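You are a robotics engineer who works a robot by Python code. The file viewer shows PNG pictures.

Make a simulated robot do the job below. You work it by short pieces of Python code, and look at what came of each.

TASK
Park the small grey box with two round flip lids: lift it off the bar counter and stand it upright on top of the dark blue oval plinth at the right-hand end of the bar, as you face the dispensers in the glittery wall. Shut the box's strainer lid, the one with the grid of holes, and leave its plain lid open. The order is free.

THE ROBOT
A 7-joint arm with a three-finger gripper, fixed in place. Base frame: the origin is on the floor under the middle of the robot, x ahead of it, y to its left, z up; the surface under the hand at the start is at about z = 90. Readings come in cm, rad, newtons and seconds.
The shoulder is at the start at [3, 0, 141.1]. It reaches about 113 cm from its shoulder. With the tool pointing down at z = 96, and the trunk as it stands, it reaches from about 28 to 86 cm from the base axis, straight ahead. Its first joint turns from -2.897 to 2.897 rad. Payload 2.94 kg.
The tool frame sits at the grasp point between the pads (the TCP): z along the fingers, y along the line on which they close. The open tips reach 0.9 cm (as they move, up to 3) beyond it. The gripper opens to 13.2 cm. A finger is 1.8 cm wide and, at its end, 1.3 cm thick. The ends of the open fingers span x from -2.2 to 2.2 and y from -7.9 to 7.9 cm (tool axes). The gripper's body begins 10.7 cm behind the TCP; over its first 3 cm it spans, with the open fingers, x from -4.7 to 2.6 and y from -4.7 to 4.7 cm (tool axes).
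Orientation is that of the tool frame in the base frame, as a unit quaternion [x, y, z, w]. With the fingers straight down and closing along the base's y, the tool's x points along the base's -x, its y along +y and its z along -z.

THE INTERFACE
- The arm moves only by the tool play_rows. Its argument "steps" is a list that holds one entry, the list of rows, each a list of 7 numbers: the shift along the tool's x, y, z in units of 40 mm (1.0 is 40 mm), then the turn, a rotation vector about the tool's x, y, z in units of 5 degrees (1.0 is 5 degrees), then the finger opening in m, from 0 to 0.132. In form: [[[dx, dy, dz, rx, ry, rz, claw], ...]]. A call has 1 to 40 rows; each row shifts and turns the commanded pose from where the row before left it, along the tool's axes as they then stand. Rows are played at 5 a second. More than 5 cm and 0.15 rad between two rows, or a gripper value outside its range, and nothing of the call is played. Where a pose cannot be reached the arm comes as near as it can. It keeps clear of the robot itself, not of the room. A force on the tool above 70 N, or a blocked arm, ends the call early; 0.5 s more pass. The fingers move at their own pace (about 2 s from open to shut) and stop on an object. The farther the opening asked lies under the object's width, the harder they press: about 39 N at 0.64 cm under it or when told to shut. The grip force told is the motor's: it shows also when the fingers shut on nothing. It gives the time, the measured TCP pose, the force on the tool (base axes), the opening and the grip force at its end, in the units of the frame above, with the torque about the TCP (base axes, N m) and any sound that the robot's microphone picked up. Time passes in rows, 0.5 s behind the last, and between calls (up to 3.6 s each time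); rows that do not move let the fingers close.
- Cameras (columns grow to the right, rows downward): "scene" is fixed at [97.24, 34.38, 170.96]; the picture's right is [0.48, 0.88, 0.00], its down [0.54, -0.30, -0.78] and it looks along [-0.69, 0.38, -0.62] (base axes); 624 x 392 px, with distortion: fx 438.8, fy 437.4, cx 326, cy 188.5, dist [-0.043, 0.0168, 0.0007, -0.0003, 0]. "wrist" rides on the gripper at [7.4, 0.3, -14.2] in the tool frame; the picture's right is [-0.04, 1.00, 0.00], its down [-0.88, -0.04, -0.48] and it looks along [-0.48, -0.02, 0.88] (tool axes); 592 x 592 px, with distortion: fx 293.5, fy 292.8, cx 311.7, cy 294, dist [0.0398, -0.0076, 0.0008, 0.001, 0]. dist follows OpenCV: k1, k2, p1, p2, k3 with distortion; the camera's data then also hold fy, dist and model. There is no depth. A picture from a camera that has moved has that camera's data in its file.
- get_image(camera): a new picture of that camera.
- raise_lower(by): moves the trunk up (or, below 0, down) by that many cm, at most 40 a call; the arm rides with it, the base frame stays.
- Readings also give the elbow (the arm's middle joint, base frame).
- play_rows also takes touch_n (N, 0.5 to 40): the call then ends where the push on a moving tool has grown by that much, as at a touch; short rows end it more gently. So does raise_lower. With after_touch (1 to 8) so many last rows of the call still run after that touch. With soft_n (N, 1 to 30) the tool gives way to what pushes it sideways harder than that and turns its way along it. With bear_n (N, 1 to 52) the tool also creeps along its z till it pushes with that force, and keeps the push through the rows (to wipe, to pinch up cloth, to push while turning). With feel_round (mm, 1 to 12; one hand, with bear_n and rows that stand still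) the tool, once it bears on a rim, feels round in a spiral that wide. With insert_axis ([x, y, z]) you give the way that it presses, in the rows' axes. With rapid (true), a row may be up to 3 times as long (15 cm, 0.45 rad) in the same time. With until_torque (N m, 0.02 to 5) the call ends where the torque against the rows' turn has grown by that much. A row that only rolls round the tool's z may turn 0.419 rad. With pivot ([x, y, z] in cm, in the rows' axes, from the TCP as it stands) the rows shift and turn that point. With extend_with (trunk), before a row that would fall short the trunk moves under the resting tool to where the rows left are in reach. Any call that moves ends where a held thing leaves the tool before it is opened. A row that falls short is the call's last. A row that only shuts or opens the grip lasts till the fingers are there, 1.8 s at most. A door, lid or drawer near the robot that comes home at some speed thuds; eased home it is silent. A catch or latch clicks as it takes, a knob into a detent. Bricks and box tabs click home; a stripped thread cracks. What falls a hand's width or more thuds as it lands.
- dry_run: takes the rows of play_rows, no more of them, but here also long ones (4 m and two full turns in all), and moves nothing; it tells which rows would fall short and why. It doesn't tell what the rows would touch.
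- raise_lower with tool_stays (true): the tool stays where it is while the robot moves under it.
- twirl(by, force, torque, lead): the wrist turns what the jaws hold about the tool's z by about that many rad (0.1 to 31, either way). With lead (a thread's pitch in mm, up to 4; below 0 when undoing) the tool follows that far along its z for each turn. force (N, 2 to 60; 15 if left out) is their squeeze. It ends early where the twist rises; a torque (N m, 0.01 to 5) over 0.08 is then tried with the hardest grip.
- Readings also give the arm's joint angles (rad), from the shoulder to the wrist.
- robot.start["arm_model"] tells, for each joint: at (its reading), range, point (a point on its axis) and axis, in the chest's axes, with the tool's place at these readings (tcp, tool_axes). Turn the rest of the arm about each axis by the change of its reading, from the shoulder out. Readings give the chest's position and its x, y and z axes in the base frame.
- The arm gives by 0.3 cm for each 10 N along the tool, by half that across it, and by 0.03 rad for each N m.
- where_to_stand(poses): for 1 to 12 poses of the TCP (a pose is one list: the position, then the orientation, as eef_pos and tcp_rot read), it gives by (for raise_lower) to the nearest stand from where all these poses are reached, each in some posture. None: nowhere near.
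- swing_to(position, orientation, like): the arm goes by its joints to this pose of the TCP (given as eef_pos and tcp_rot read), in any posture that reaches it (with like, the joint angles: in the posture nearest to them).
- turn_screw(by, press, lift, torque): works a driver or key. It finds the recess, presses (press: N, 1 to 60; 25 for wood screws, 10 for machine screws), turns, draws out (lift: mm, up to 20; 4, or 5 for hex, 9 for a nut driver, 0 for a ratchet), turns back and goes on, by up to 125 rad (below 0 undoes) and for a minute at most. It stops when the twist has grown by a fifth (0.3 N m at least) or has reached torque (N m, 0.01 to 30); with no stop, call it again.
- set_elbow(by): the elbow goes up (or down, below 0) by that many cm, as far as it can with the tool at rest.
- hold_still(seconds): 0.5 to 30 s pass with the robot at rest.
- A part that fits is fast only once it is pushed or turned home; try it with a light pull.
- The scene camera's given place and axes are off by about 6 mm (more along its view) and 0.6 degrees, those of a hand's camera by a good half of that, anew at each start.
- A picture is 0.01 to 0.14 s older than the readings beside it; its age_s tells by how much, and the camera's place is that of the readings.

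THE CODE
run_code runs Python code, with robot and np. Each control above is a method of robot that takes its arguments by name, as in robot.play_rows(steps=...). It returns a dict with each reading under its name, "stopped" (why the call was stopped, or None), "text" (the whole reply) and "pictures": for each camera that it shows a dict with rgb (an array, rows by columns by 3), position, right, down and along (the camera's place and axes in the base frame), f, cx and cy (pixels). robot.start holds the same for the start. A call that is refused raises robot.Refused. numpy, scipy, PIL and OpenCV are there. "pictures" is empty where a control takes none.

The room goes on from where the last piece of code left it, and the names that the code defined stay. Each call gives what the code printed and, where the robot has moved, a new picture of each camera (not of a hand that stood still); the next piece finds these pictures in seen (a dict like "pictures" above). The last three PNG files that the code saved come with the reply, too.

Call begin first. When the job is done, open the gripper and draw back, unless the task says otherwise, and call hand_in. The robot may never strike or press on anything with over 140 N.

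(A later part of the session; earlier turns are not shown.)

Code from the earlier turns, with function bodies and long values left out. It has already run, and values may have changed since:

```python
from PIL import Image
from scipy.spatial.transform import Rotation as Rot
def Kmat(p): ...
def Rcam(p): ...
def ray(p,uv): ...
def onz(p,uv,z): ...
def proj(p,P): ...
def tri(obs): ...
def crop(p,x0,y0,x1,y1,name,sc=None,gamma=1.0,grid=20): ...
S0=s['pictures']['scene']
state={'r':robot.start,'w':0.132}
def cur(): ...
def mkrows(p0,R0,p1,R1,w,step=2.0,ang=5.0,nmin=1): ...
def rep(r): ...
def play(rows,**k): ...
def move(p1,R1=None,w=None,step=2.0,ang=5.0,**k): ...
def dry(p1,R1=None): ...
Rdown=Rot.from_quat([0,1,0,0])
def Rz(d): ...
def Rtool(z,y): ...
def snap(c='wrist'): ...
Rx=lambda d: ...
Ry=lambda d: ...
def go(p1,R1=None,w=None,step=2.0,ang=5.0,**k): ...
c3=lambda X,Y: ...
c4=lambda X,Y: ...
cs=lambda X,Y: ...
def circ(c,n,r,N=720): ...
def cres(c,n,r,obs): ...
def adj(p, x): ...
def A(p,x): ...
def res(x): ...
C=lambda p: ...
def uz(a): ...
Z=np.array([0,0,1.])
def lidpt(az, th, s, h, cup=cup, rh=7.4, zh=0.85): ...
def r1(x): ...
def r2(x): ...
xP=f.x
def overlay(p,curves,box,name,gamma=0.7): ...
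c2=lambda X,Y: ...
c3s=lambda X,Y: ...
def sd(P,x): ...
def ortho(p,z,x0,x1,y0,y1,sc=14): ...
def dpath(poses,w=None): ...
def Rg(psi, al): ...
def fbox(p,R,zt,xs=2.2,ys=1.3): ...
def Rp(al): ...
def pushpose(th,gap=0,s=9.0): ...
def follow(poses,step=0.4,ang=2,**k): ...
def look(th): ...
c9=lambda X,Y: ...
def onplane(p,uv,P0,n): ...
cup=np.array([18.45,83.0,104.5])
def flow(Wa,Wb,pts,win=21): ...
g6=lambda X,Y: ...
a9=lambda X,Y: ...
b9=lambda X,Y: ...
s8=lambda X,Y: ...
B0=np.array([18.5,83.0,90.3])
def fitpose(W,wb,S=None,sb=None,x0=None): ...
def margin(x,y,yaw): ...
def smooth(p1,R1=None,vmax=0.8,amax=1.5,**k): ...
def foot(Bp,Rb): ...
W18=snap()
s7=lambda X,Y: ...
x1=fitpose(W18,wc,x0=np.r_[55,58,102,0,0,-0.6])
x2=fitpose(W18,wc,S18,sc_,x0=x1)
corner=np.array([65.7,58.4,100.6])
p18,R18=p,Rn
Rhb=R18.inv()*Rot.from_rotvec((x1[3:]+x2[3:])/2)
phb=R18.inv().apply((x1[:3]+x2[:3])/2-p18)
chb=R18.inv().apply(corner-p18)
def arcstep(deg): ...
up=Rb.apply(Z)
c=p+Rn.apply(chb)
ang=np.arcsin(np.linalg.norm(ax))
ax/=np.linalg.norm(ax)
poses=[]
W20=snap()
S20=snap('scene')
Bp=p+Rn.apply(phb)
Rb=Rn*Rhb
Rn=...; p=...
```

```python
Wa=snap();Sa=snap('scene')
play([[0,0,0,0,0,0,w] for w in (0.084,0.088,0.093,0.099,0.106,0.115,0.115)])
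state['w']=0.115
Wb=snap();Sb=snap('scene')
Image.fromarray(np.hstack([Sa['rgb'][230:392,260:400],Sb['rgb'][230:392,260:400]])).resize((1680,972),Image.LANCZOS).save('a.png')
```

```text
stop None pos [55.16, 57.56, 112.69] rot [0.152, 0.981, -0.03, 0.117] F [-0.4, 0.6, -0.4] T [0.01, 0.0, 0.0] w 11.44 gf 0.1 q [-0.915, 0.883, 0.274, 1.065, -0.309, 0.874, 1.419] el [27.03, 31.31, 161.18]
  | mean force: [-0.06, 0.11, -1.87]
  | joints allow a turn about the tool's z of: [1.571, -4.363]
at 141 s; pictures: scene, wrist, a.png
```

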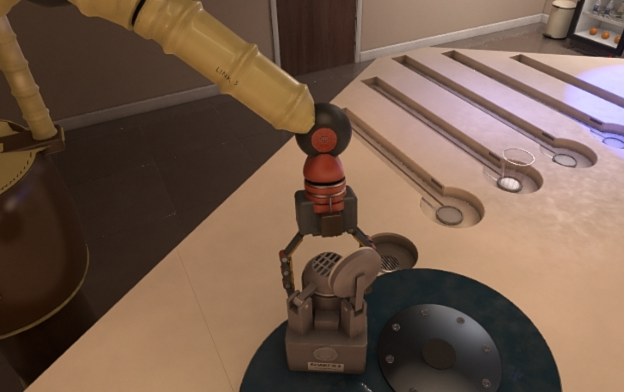

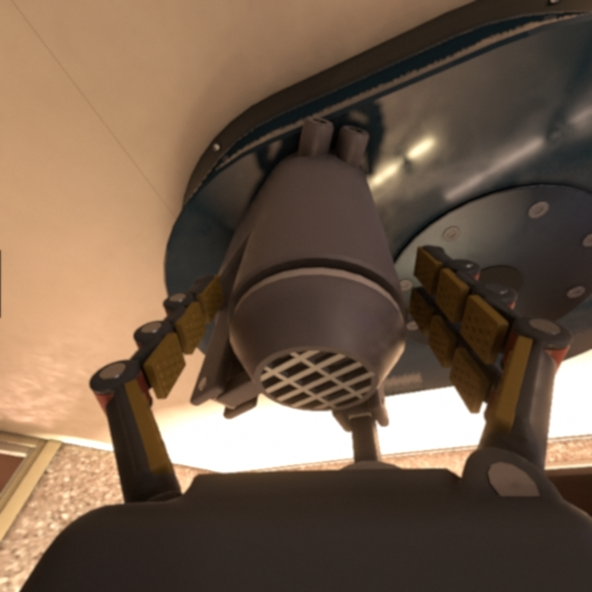

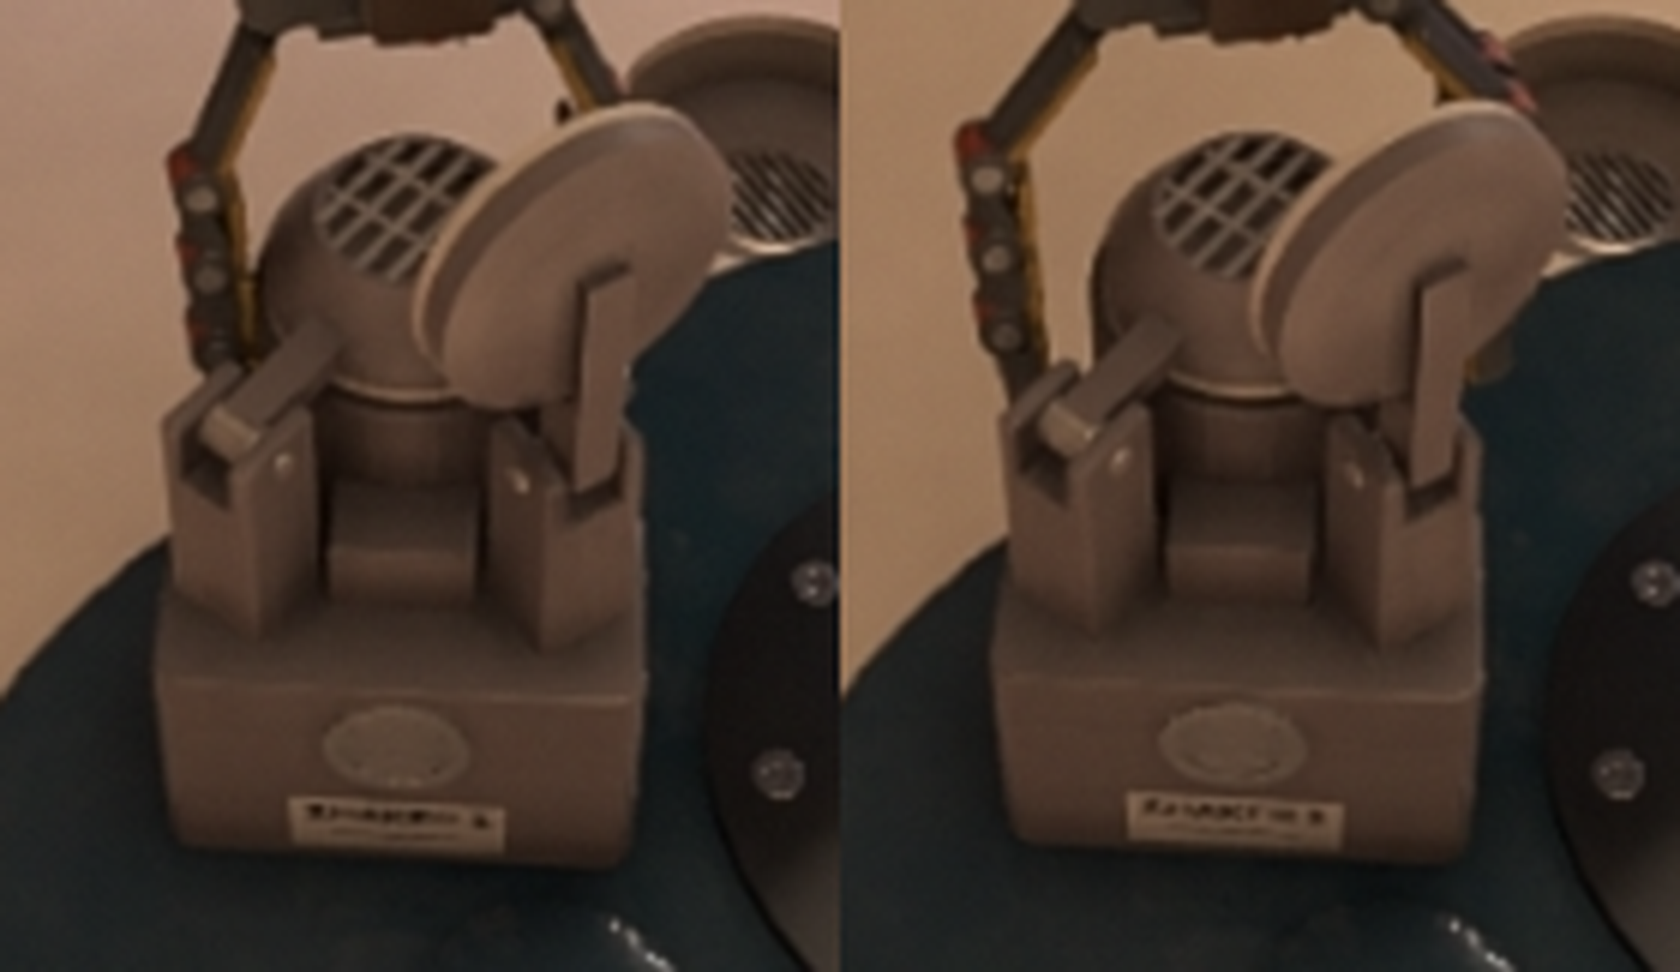

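```python
p,Rn=cur()
go(p+Rn.apply([0,0,-12]),step=0.7,touch_n=5)
go([46,52,124],Rz(10)*Ry(-15)*Rdown)
go([45.5,46.5,113],Rz(45)*Ry(-28)*Rdown,w=0.132)
rep(robot.hold_still(seconds=0.6))
W21=snap();crop(W21,190,230,440,480,'a.png',gamma=0.6)
```

```text
stop None pos [52.65, 58.69, 124.01] rot [0.152, 0.981, -0.028, 0.114] F [-0.5, 0.4, -0.3] T [0.0, 0.0, 0.0] w 11.44 gf 0.2 q [-0.946, 0.749, 0.229, 1.101, -0.269, 1.019, 1.393] el [24.5, 29.15, 167.25]
  | joints allow a turn about the tool's z of: [1.571, -4.363]
stop None pos [45.89, 52.0, 123.96] rot [-0.086, 0.988, 0.009, 0.13] F [0.7, 1.5, -0.4] T [-0.02, -0.01, -0.02] w 11.44 gf 0.1 q [-0.953, 0.41, 0.377, 1.506, -0.297, 0.679, 0.997] el [18.99, 22.61, 174.35]
  | joints allow a turn about the tool's z of: [1.92, -4.014]
stop None pos [45.56, 46.51, 113.06] rot [-0.37, 0.896, 0.096, 0.225] F [0.6, 0.1, 0.3] T [0.02, 0.0, 0.0] w 13.12 gf 0.1 q [-0.84, 0.188, 0.852, 1.581, -0.799, 0.03, 0.85] el [20.02, 18.93, 170.94]
  | joints allow a turn about the tool's z of: [2.793, -5.934]
stop None pos [45.56, 46.47, 113.07] rot [-0.37, 0.897, 0.095, 0.224] F [0.7, 0.3, -1.0] T [0.0, -0.01, -0.01] w 13.12 gf 0.2 q [-0.84, 0.188, 0.852, 1.581, -0.798, 0.03, 0.85] el [20.13, 19.09, 170.66]
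  | mean force: [0.14, 0.16, -0.09]
at 151 s; pictures: scene, wrist, a.png
```

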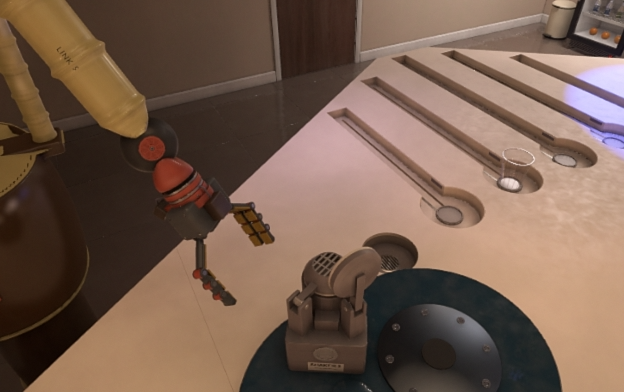

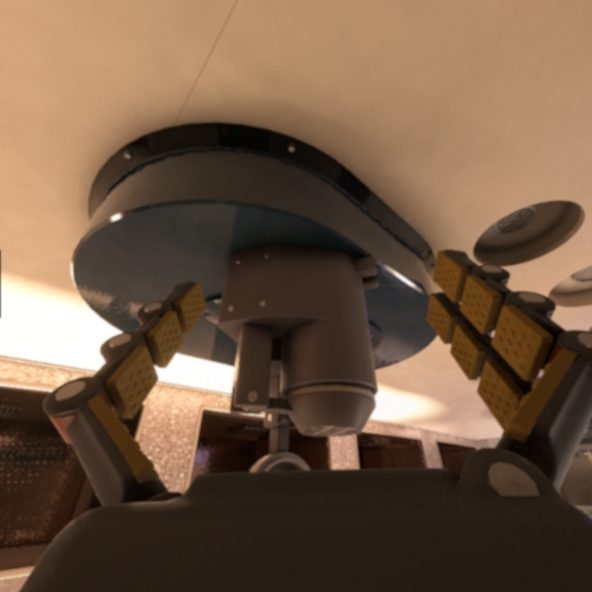

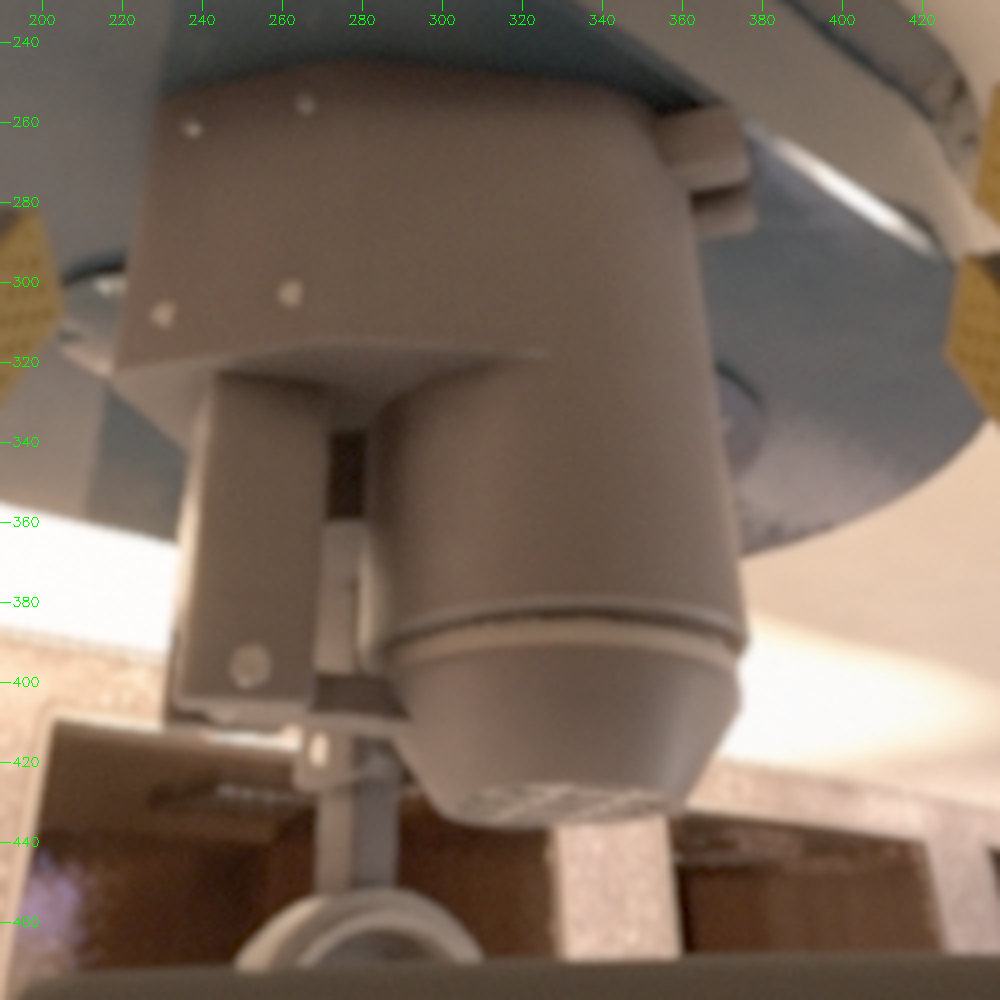

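```python
Rv=Rz(-37.06)*Rp(0)
go([45,48,125],Rz(30)*Ry(-12)*Rdown,w=0.0)
play([[0,0,0,0,0,0,0.0]]*2)
go([55.6,57.4,124],Rv,step=1.2)
Wc=snap()
go([55.6,57.4,121],Rv,step=0.5,touch_n=5)
r=go([55.6,57.4,119.2],Rv,step=0.1,touch_n=12)
rep(robot.hold_still(seconds=0.8))
```

```text
stop None pos [44.88, 48.04, 124.83] rot [-0.256, 0.961, 0.025, 0.103] F [0.2, 0.4, 0.5] T [0.01, 0.02, -0.01] w 0.0 gf 32.4 q [-0.887, 0.51, 0.012, 1.843, -0.147, 0.579, 0.482] el [19.29, 19.83, 177.59]
  | joints allow a turn about the tool's z of: [2.443, -3.491]
stop None pos [44.9, 48.06, 124.82] rot [-0.256, 0.961, 0.025, 0.103] F [0.1, -0.1, 0.1] T [0.0, 0.01, -0.04] w 0.0 gf 32.6 q [-0.887, 0.51, 0.012, 1.843, -0.147, 0.579, 0.482] el [19.29, 19.83, 177.59]
  | mean force: [-0.04, -0.52, 0.03]
  | joints allow a turn about the tool's z of: [2.443, -3.491]
stop None pos [55.55, 57.51, 124.18] rot [-0.189, 0.982, 0.001, 0.001] F [-0.2, 0.3, -0.8] T [0.05, -0.02, 0.04] w 0.0 gf 32.5 q [-0.829, 0.958, -0.119, 1.178, 0.0, 1.115, 0.449] el [28.45, 27.75, 165.68]
  | joints allow a turn about the tool's z of: [2.443, -3.316]
stop None pos [55.57, 57.17, 121.08] rot [-0.184, 0.983, 0.0, 0.0] F [0.5, -0.2, 0.2] T [-0.02, 0.01, 0.0] w 0.0 gf 32.5 q [-0.826, 0.976, -0.094, 1.189, 0.0, 1.063, 0.456] el [29.27, 28.11, 164.59]
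  | joints allow a turn about the tool's z of: [2.443, -3.316]
stop stopped in row 16: the force on the tool changed by as much as was asked; the commanded pose now lies on the row's line, as far along as the tool got pos [55.87, 57.61, 120.16] rot [-0.184, 0.983, 0.0, -0.001] F [-0.5, -0.1, 1.1] T [0.03, 0.0, -0.01] w 0.0 gf 32.5 q [-0.827, 0.99, -0.089, 1.175, 0.002, 1.059, 0.456] el [29.41, 28.37, 163.97]
  | joints allow a turn about the tool's z of: [2.443, -3.316]
  | stopped in row 16: the force on the tool changed by as much as was asked; the commanded pose now lies on the row's line, as far along as the tool got
stop None pos [55.7, 57.42, 120.16] rot [-0.184, 0.983, 0.0, 0.0] F [0.9, 1.6, 3.2] T [0.07, -0.03, -0.04] w 0.0 gf 33.2 q [-0.827, 0.984, -0.087, 1.182, 0.0, 1.054, 0.457] el [29.25, 28.22, 163.95]
  | mean force: [1.11, 0.81, 2.16]
at 164 s; pictures: scene, wrist
```

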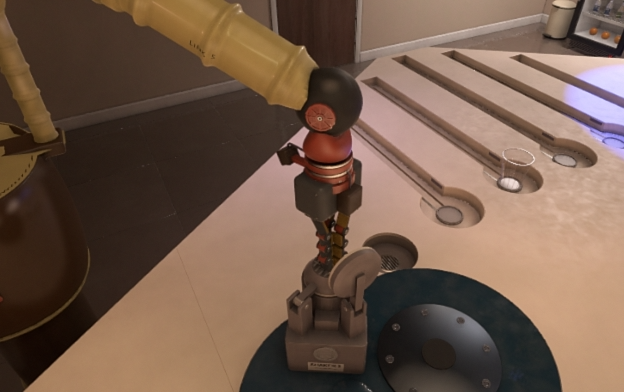

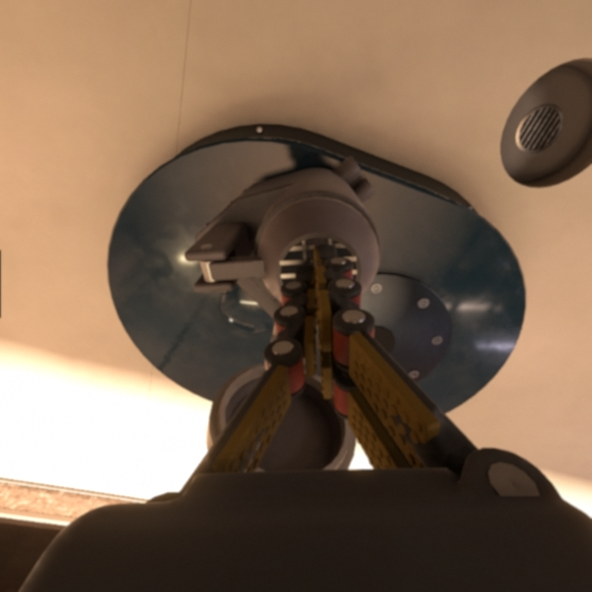

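```python
p,Rn=cur()
go(p+[0,0,4],step=0.6)
go([46,53,132],Rn,step=1.5)
go([38,52,132],Rz(10)*Rdown,w=0.132)
rep(robot.hold_still(seconds=3))
Wf=snap();Sf=snap('scene')
Bp=np.array([55.6,57.4,100.45]);Rb=Rz(-37.06);T=lambda M:Rb.apply(M-B0)+Bp
cv=[T(circ(*lidpt(xP[0],xP[1],7.4,xP[2]),xP[3])),T(circ(cup+[0,0,3.1],Z,2.56)),foot(Bp,Rb)]
overlay(Wf,cv,(220,200,460,440),'a.png',gamma=0.6);overlay(Sf,cv,(250,230,420,392),'b.png')
Image.fromarray(np.vstack([S0['rgb'],Sf['rgb']])).resize((936,1176),Image.LANCZOS).save('c.png')
```

```text
stop None pos [55.9, 57.46, 123.96] rot [-0.184, 0.983, 0.0, 0.0] F [0.4, -0.7, -0.8] T [-0.01, 0.02, -0.01] w 0.0 gf 32.2 q [-0.827, 0.958, -0.105, 1.161, 0.0, 1.121, 0.456] el [28.92, 27.67, 165.51]
  | joints allow a turn about the tool's z of: [2.443, -3.316]
stop None pos [46.04, 52.86, 132.25] rot [-0.185, 0.983, 0.0, 0.0] F [0.5, -0.1, 0.7] T [-0.02, 0.01, -0.04] w 0.0 gf 32.6 q [-0.887, 0.635, -0.058, 1.494, 0.0, 1.065, 0.515] el [21.42, 22.28, 175.4]
  | joints allow a turn about the tool's z of: [2.443, -3.491]
stop None pos [37.74, 51.97, 131.97] rot [-0.086, 0.996, 0.0, 0.001] F [-0.2, 0.2, 0.3] T [0.0, 0.04, -0.05] w 9.0 gf 0.1 q [-0.979, 0.501, -0.01, 1.662, 0.0, 0.983, 0.808] el [16.79, 20.99, 178.45]
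  | joints allow a turn about the tool's z of: [2.094, -3.665]
stop None pos [37.84, 51.95, 131.98] rot [-0.086, 0.996, 0.0, 0.0] F [-0.4, 0.1, 0.4] T [0.0, 0.0, -0.03] w 13.19 gf 0.0 q [-0.979, 0.501, -0.01, 1.662, 0.0, 0.984, 0.808] el [16.79, 20.99, 178.45]
  | mean force: [0.06, -0.18, -0.2]
at 173 s; pictures: scene, wrist, a.png, b.png, c.png
```

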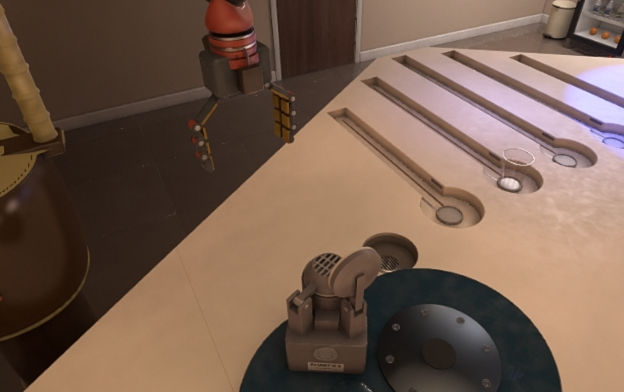

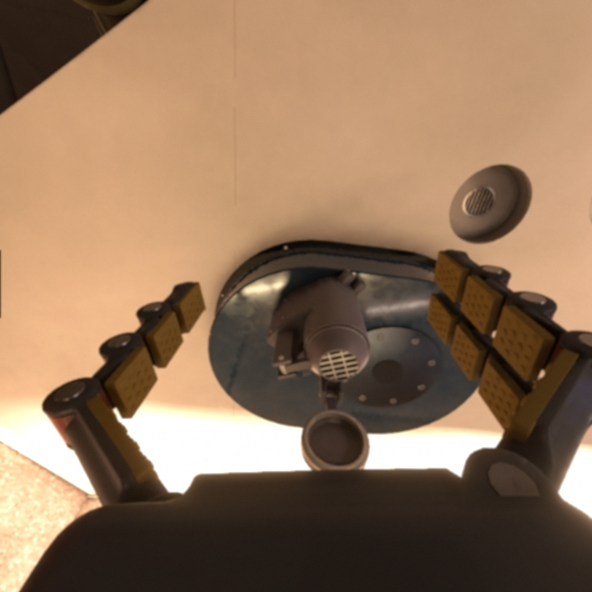

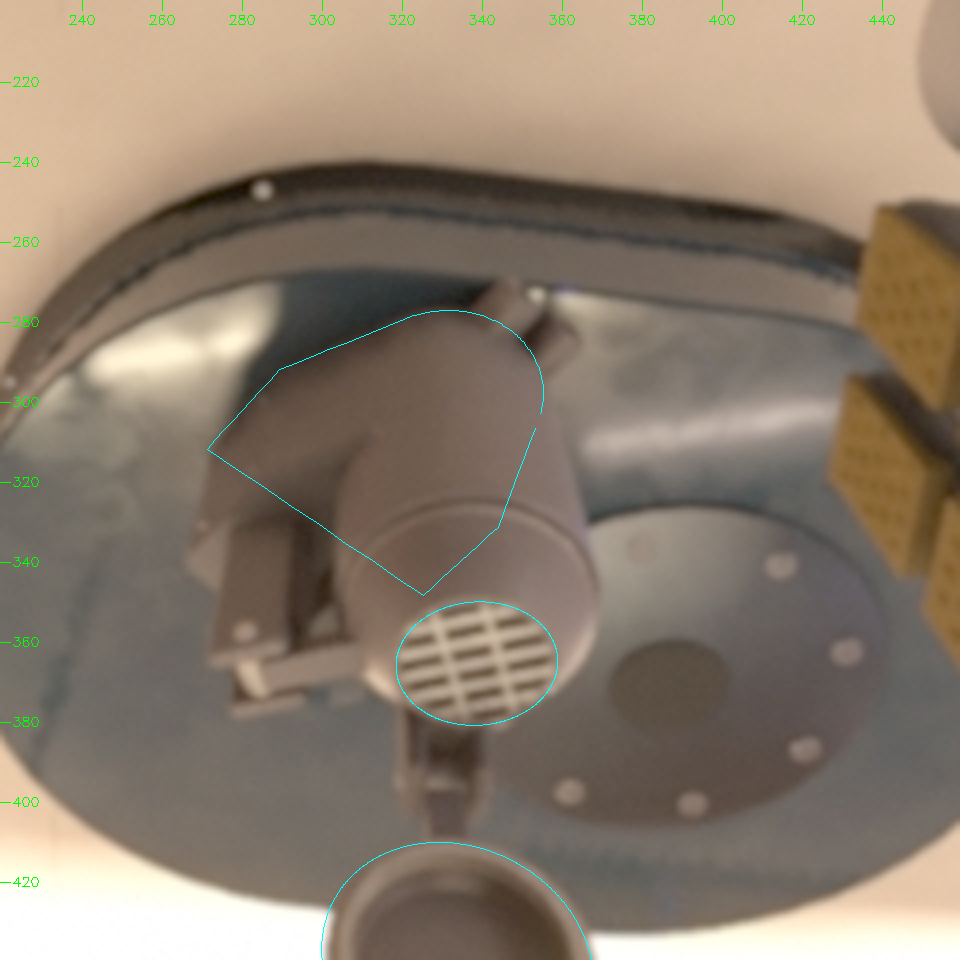

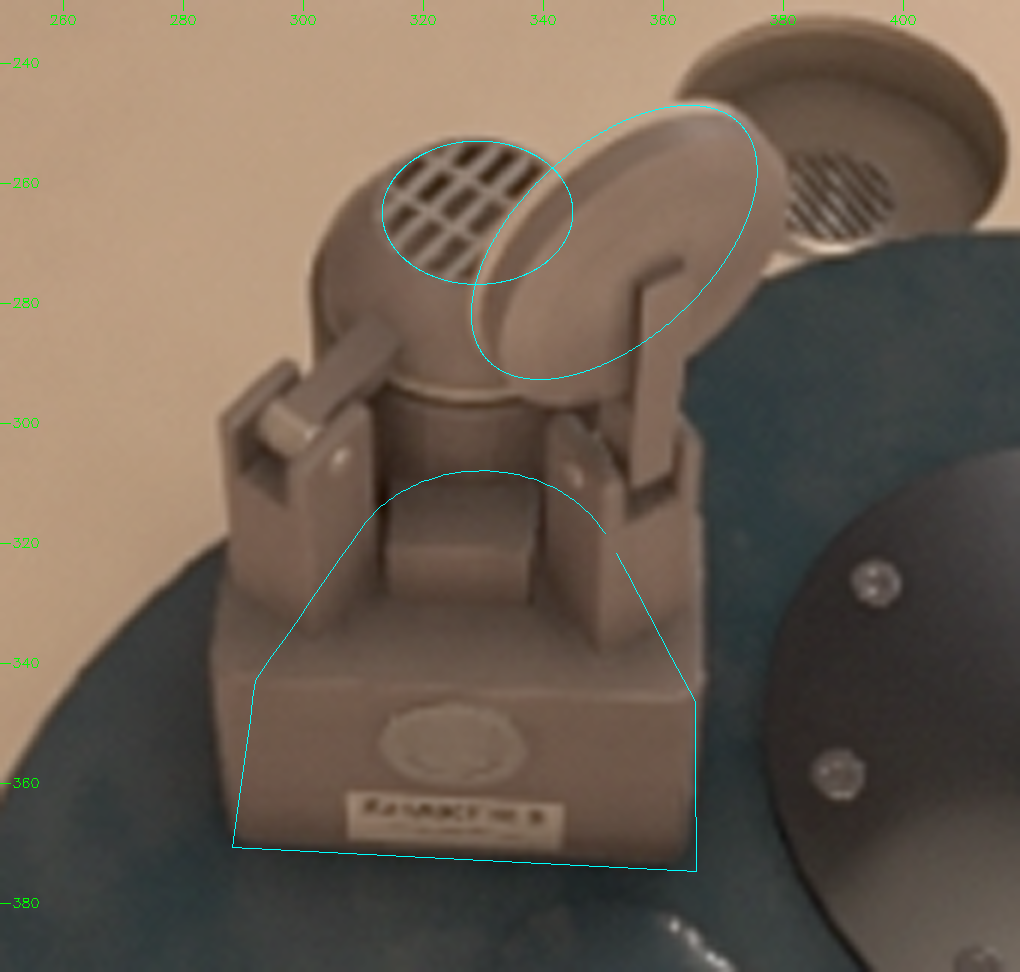

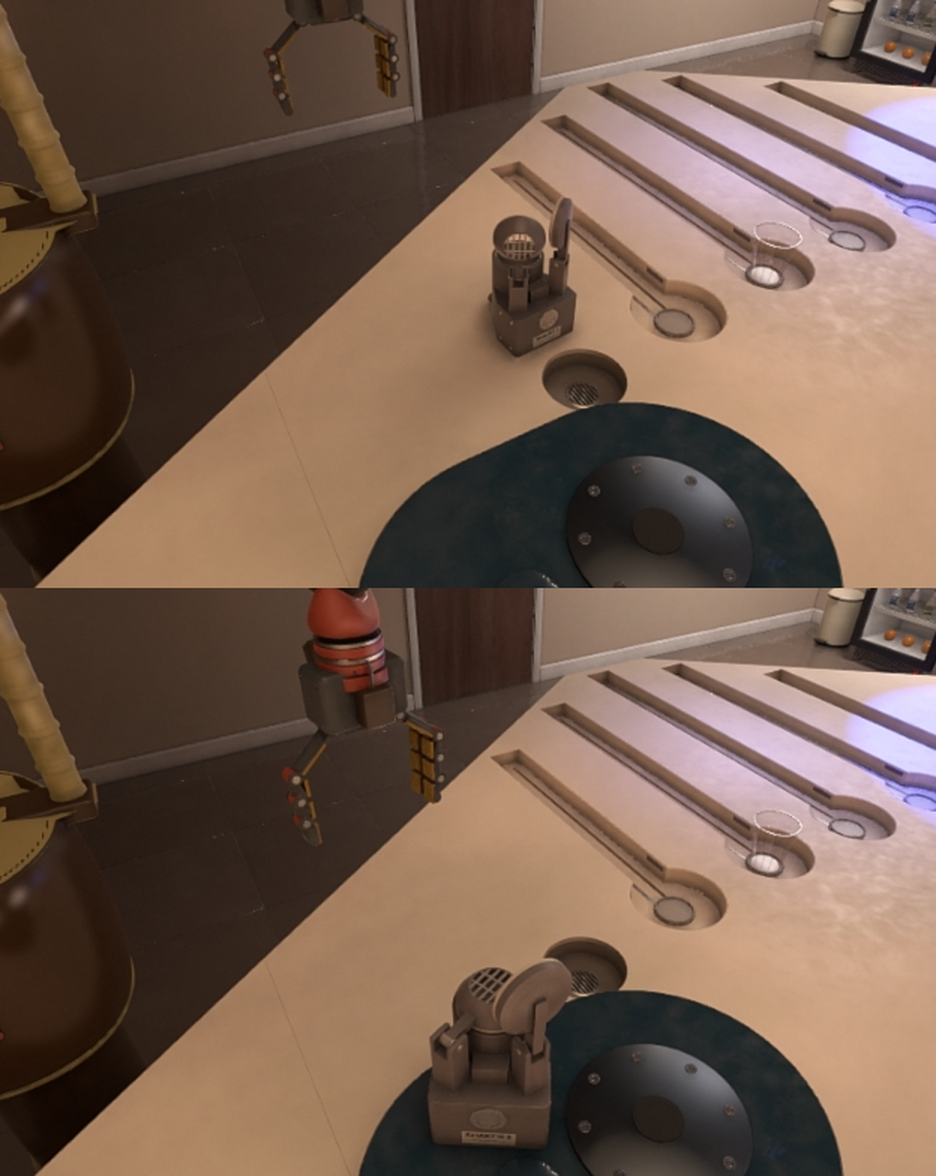

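Request:
hand_in()

```text
Handed in.
```

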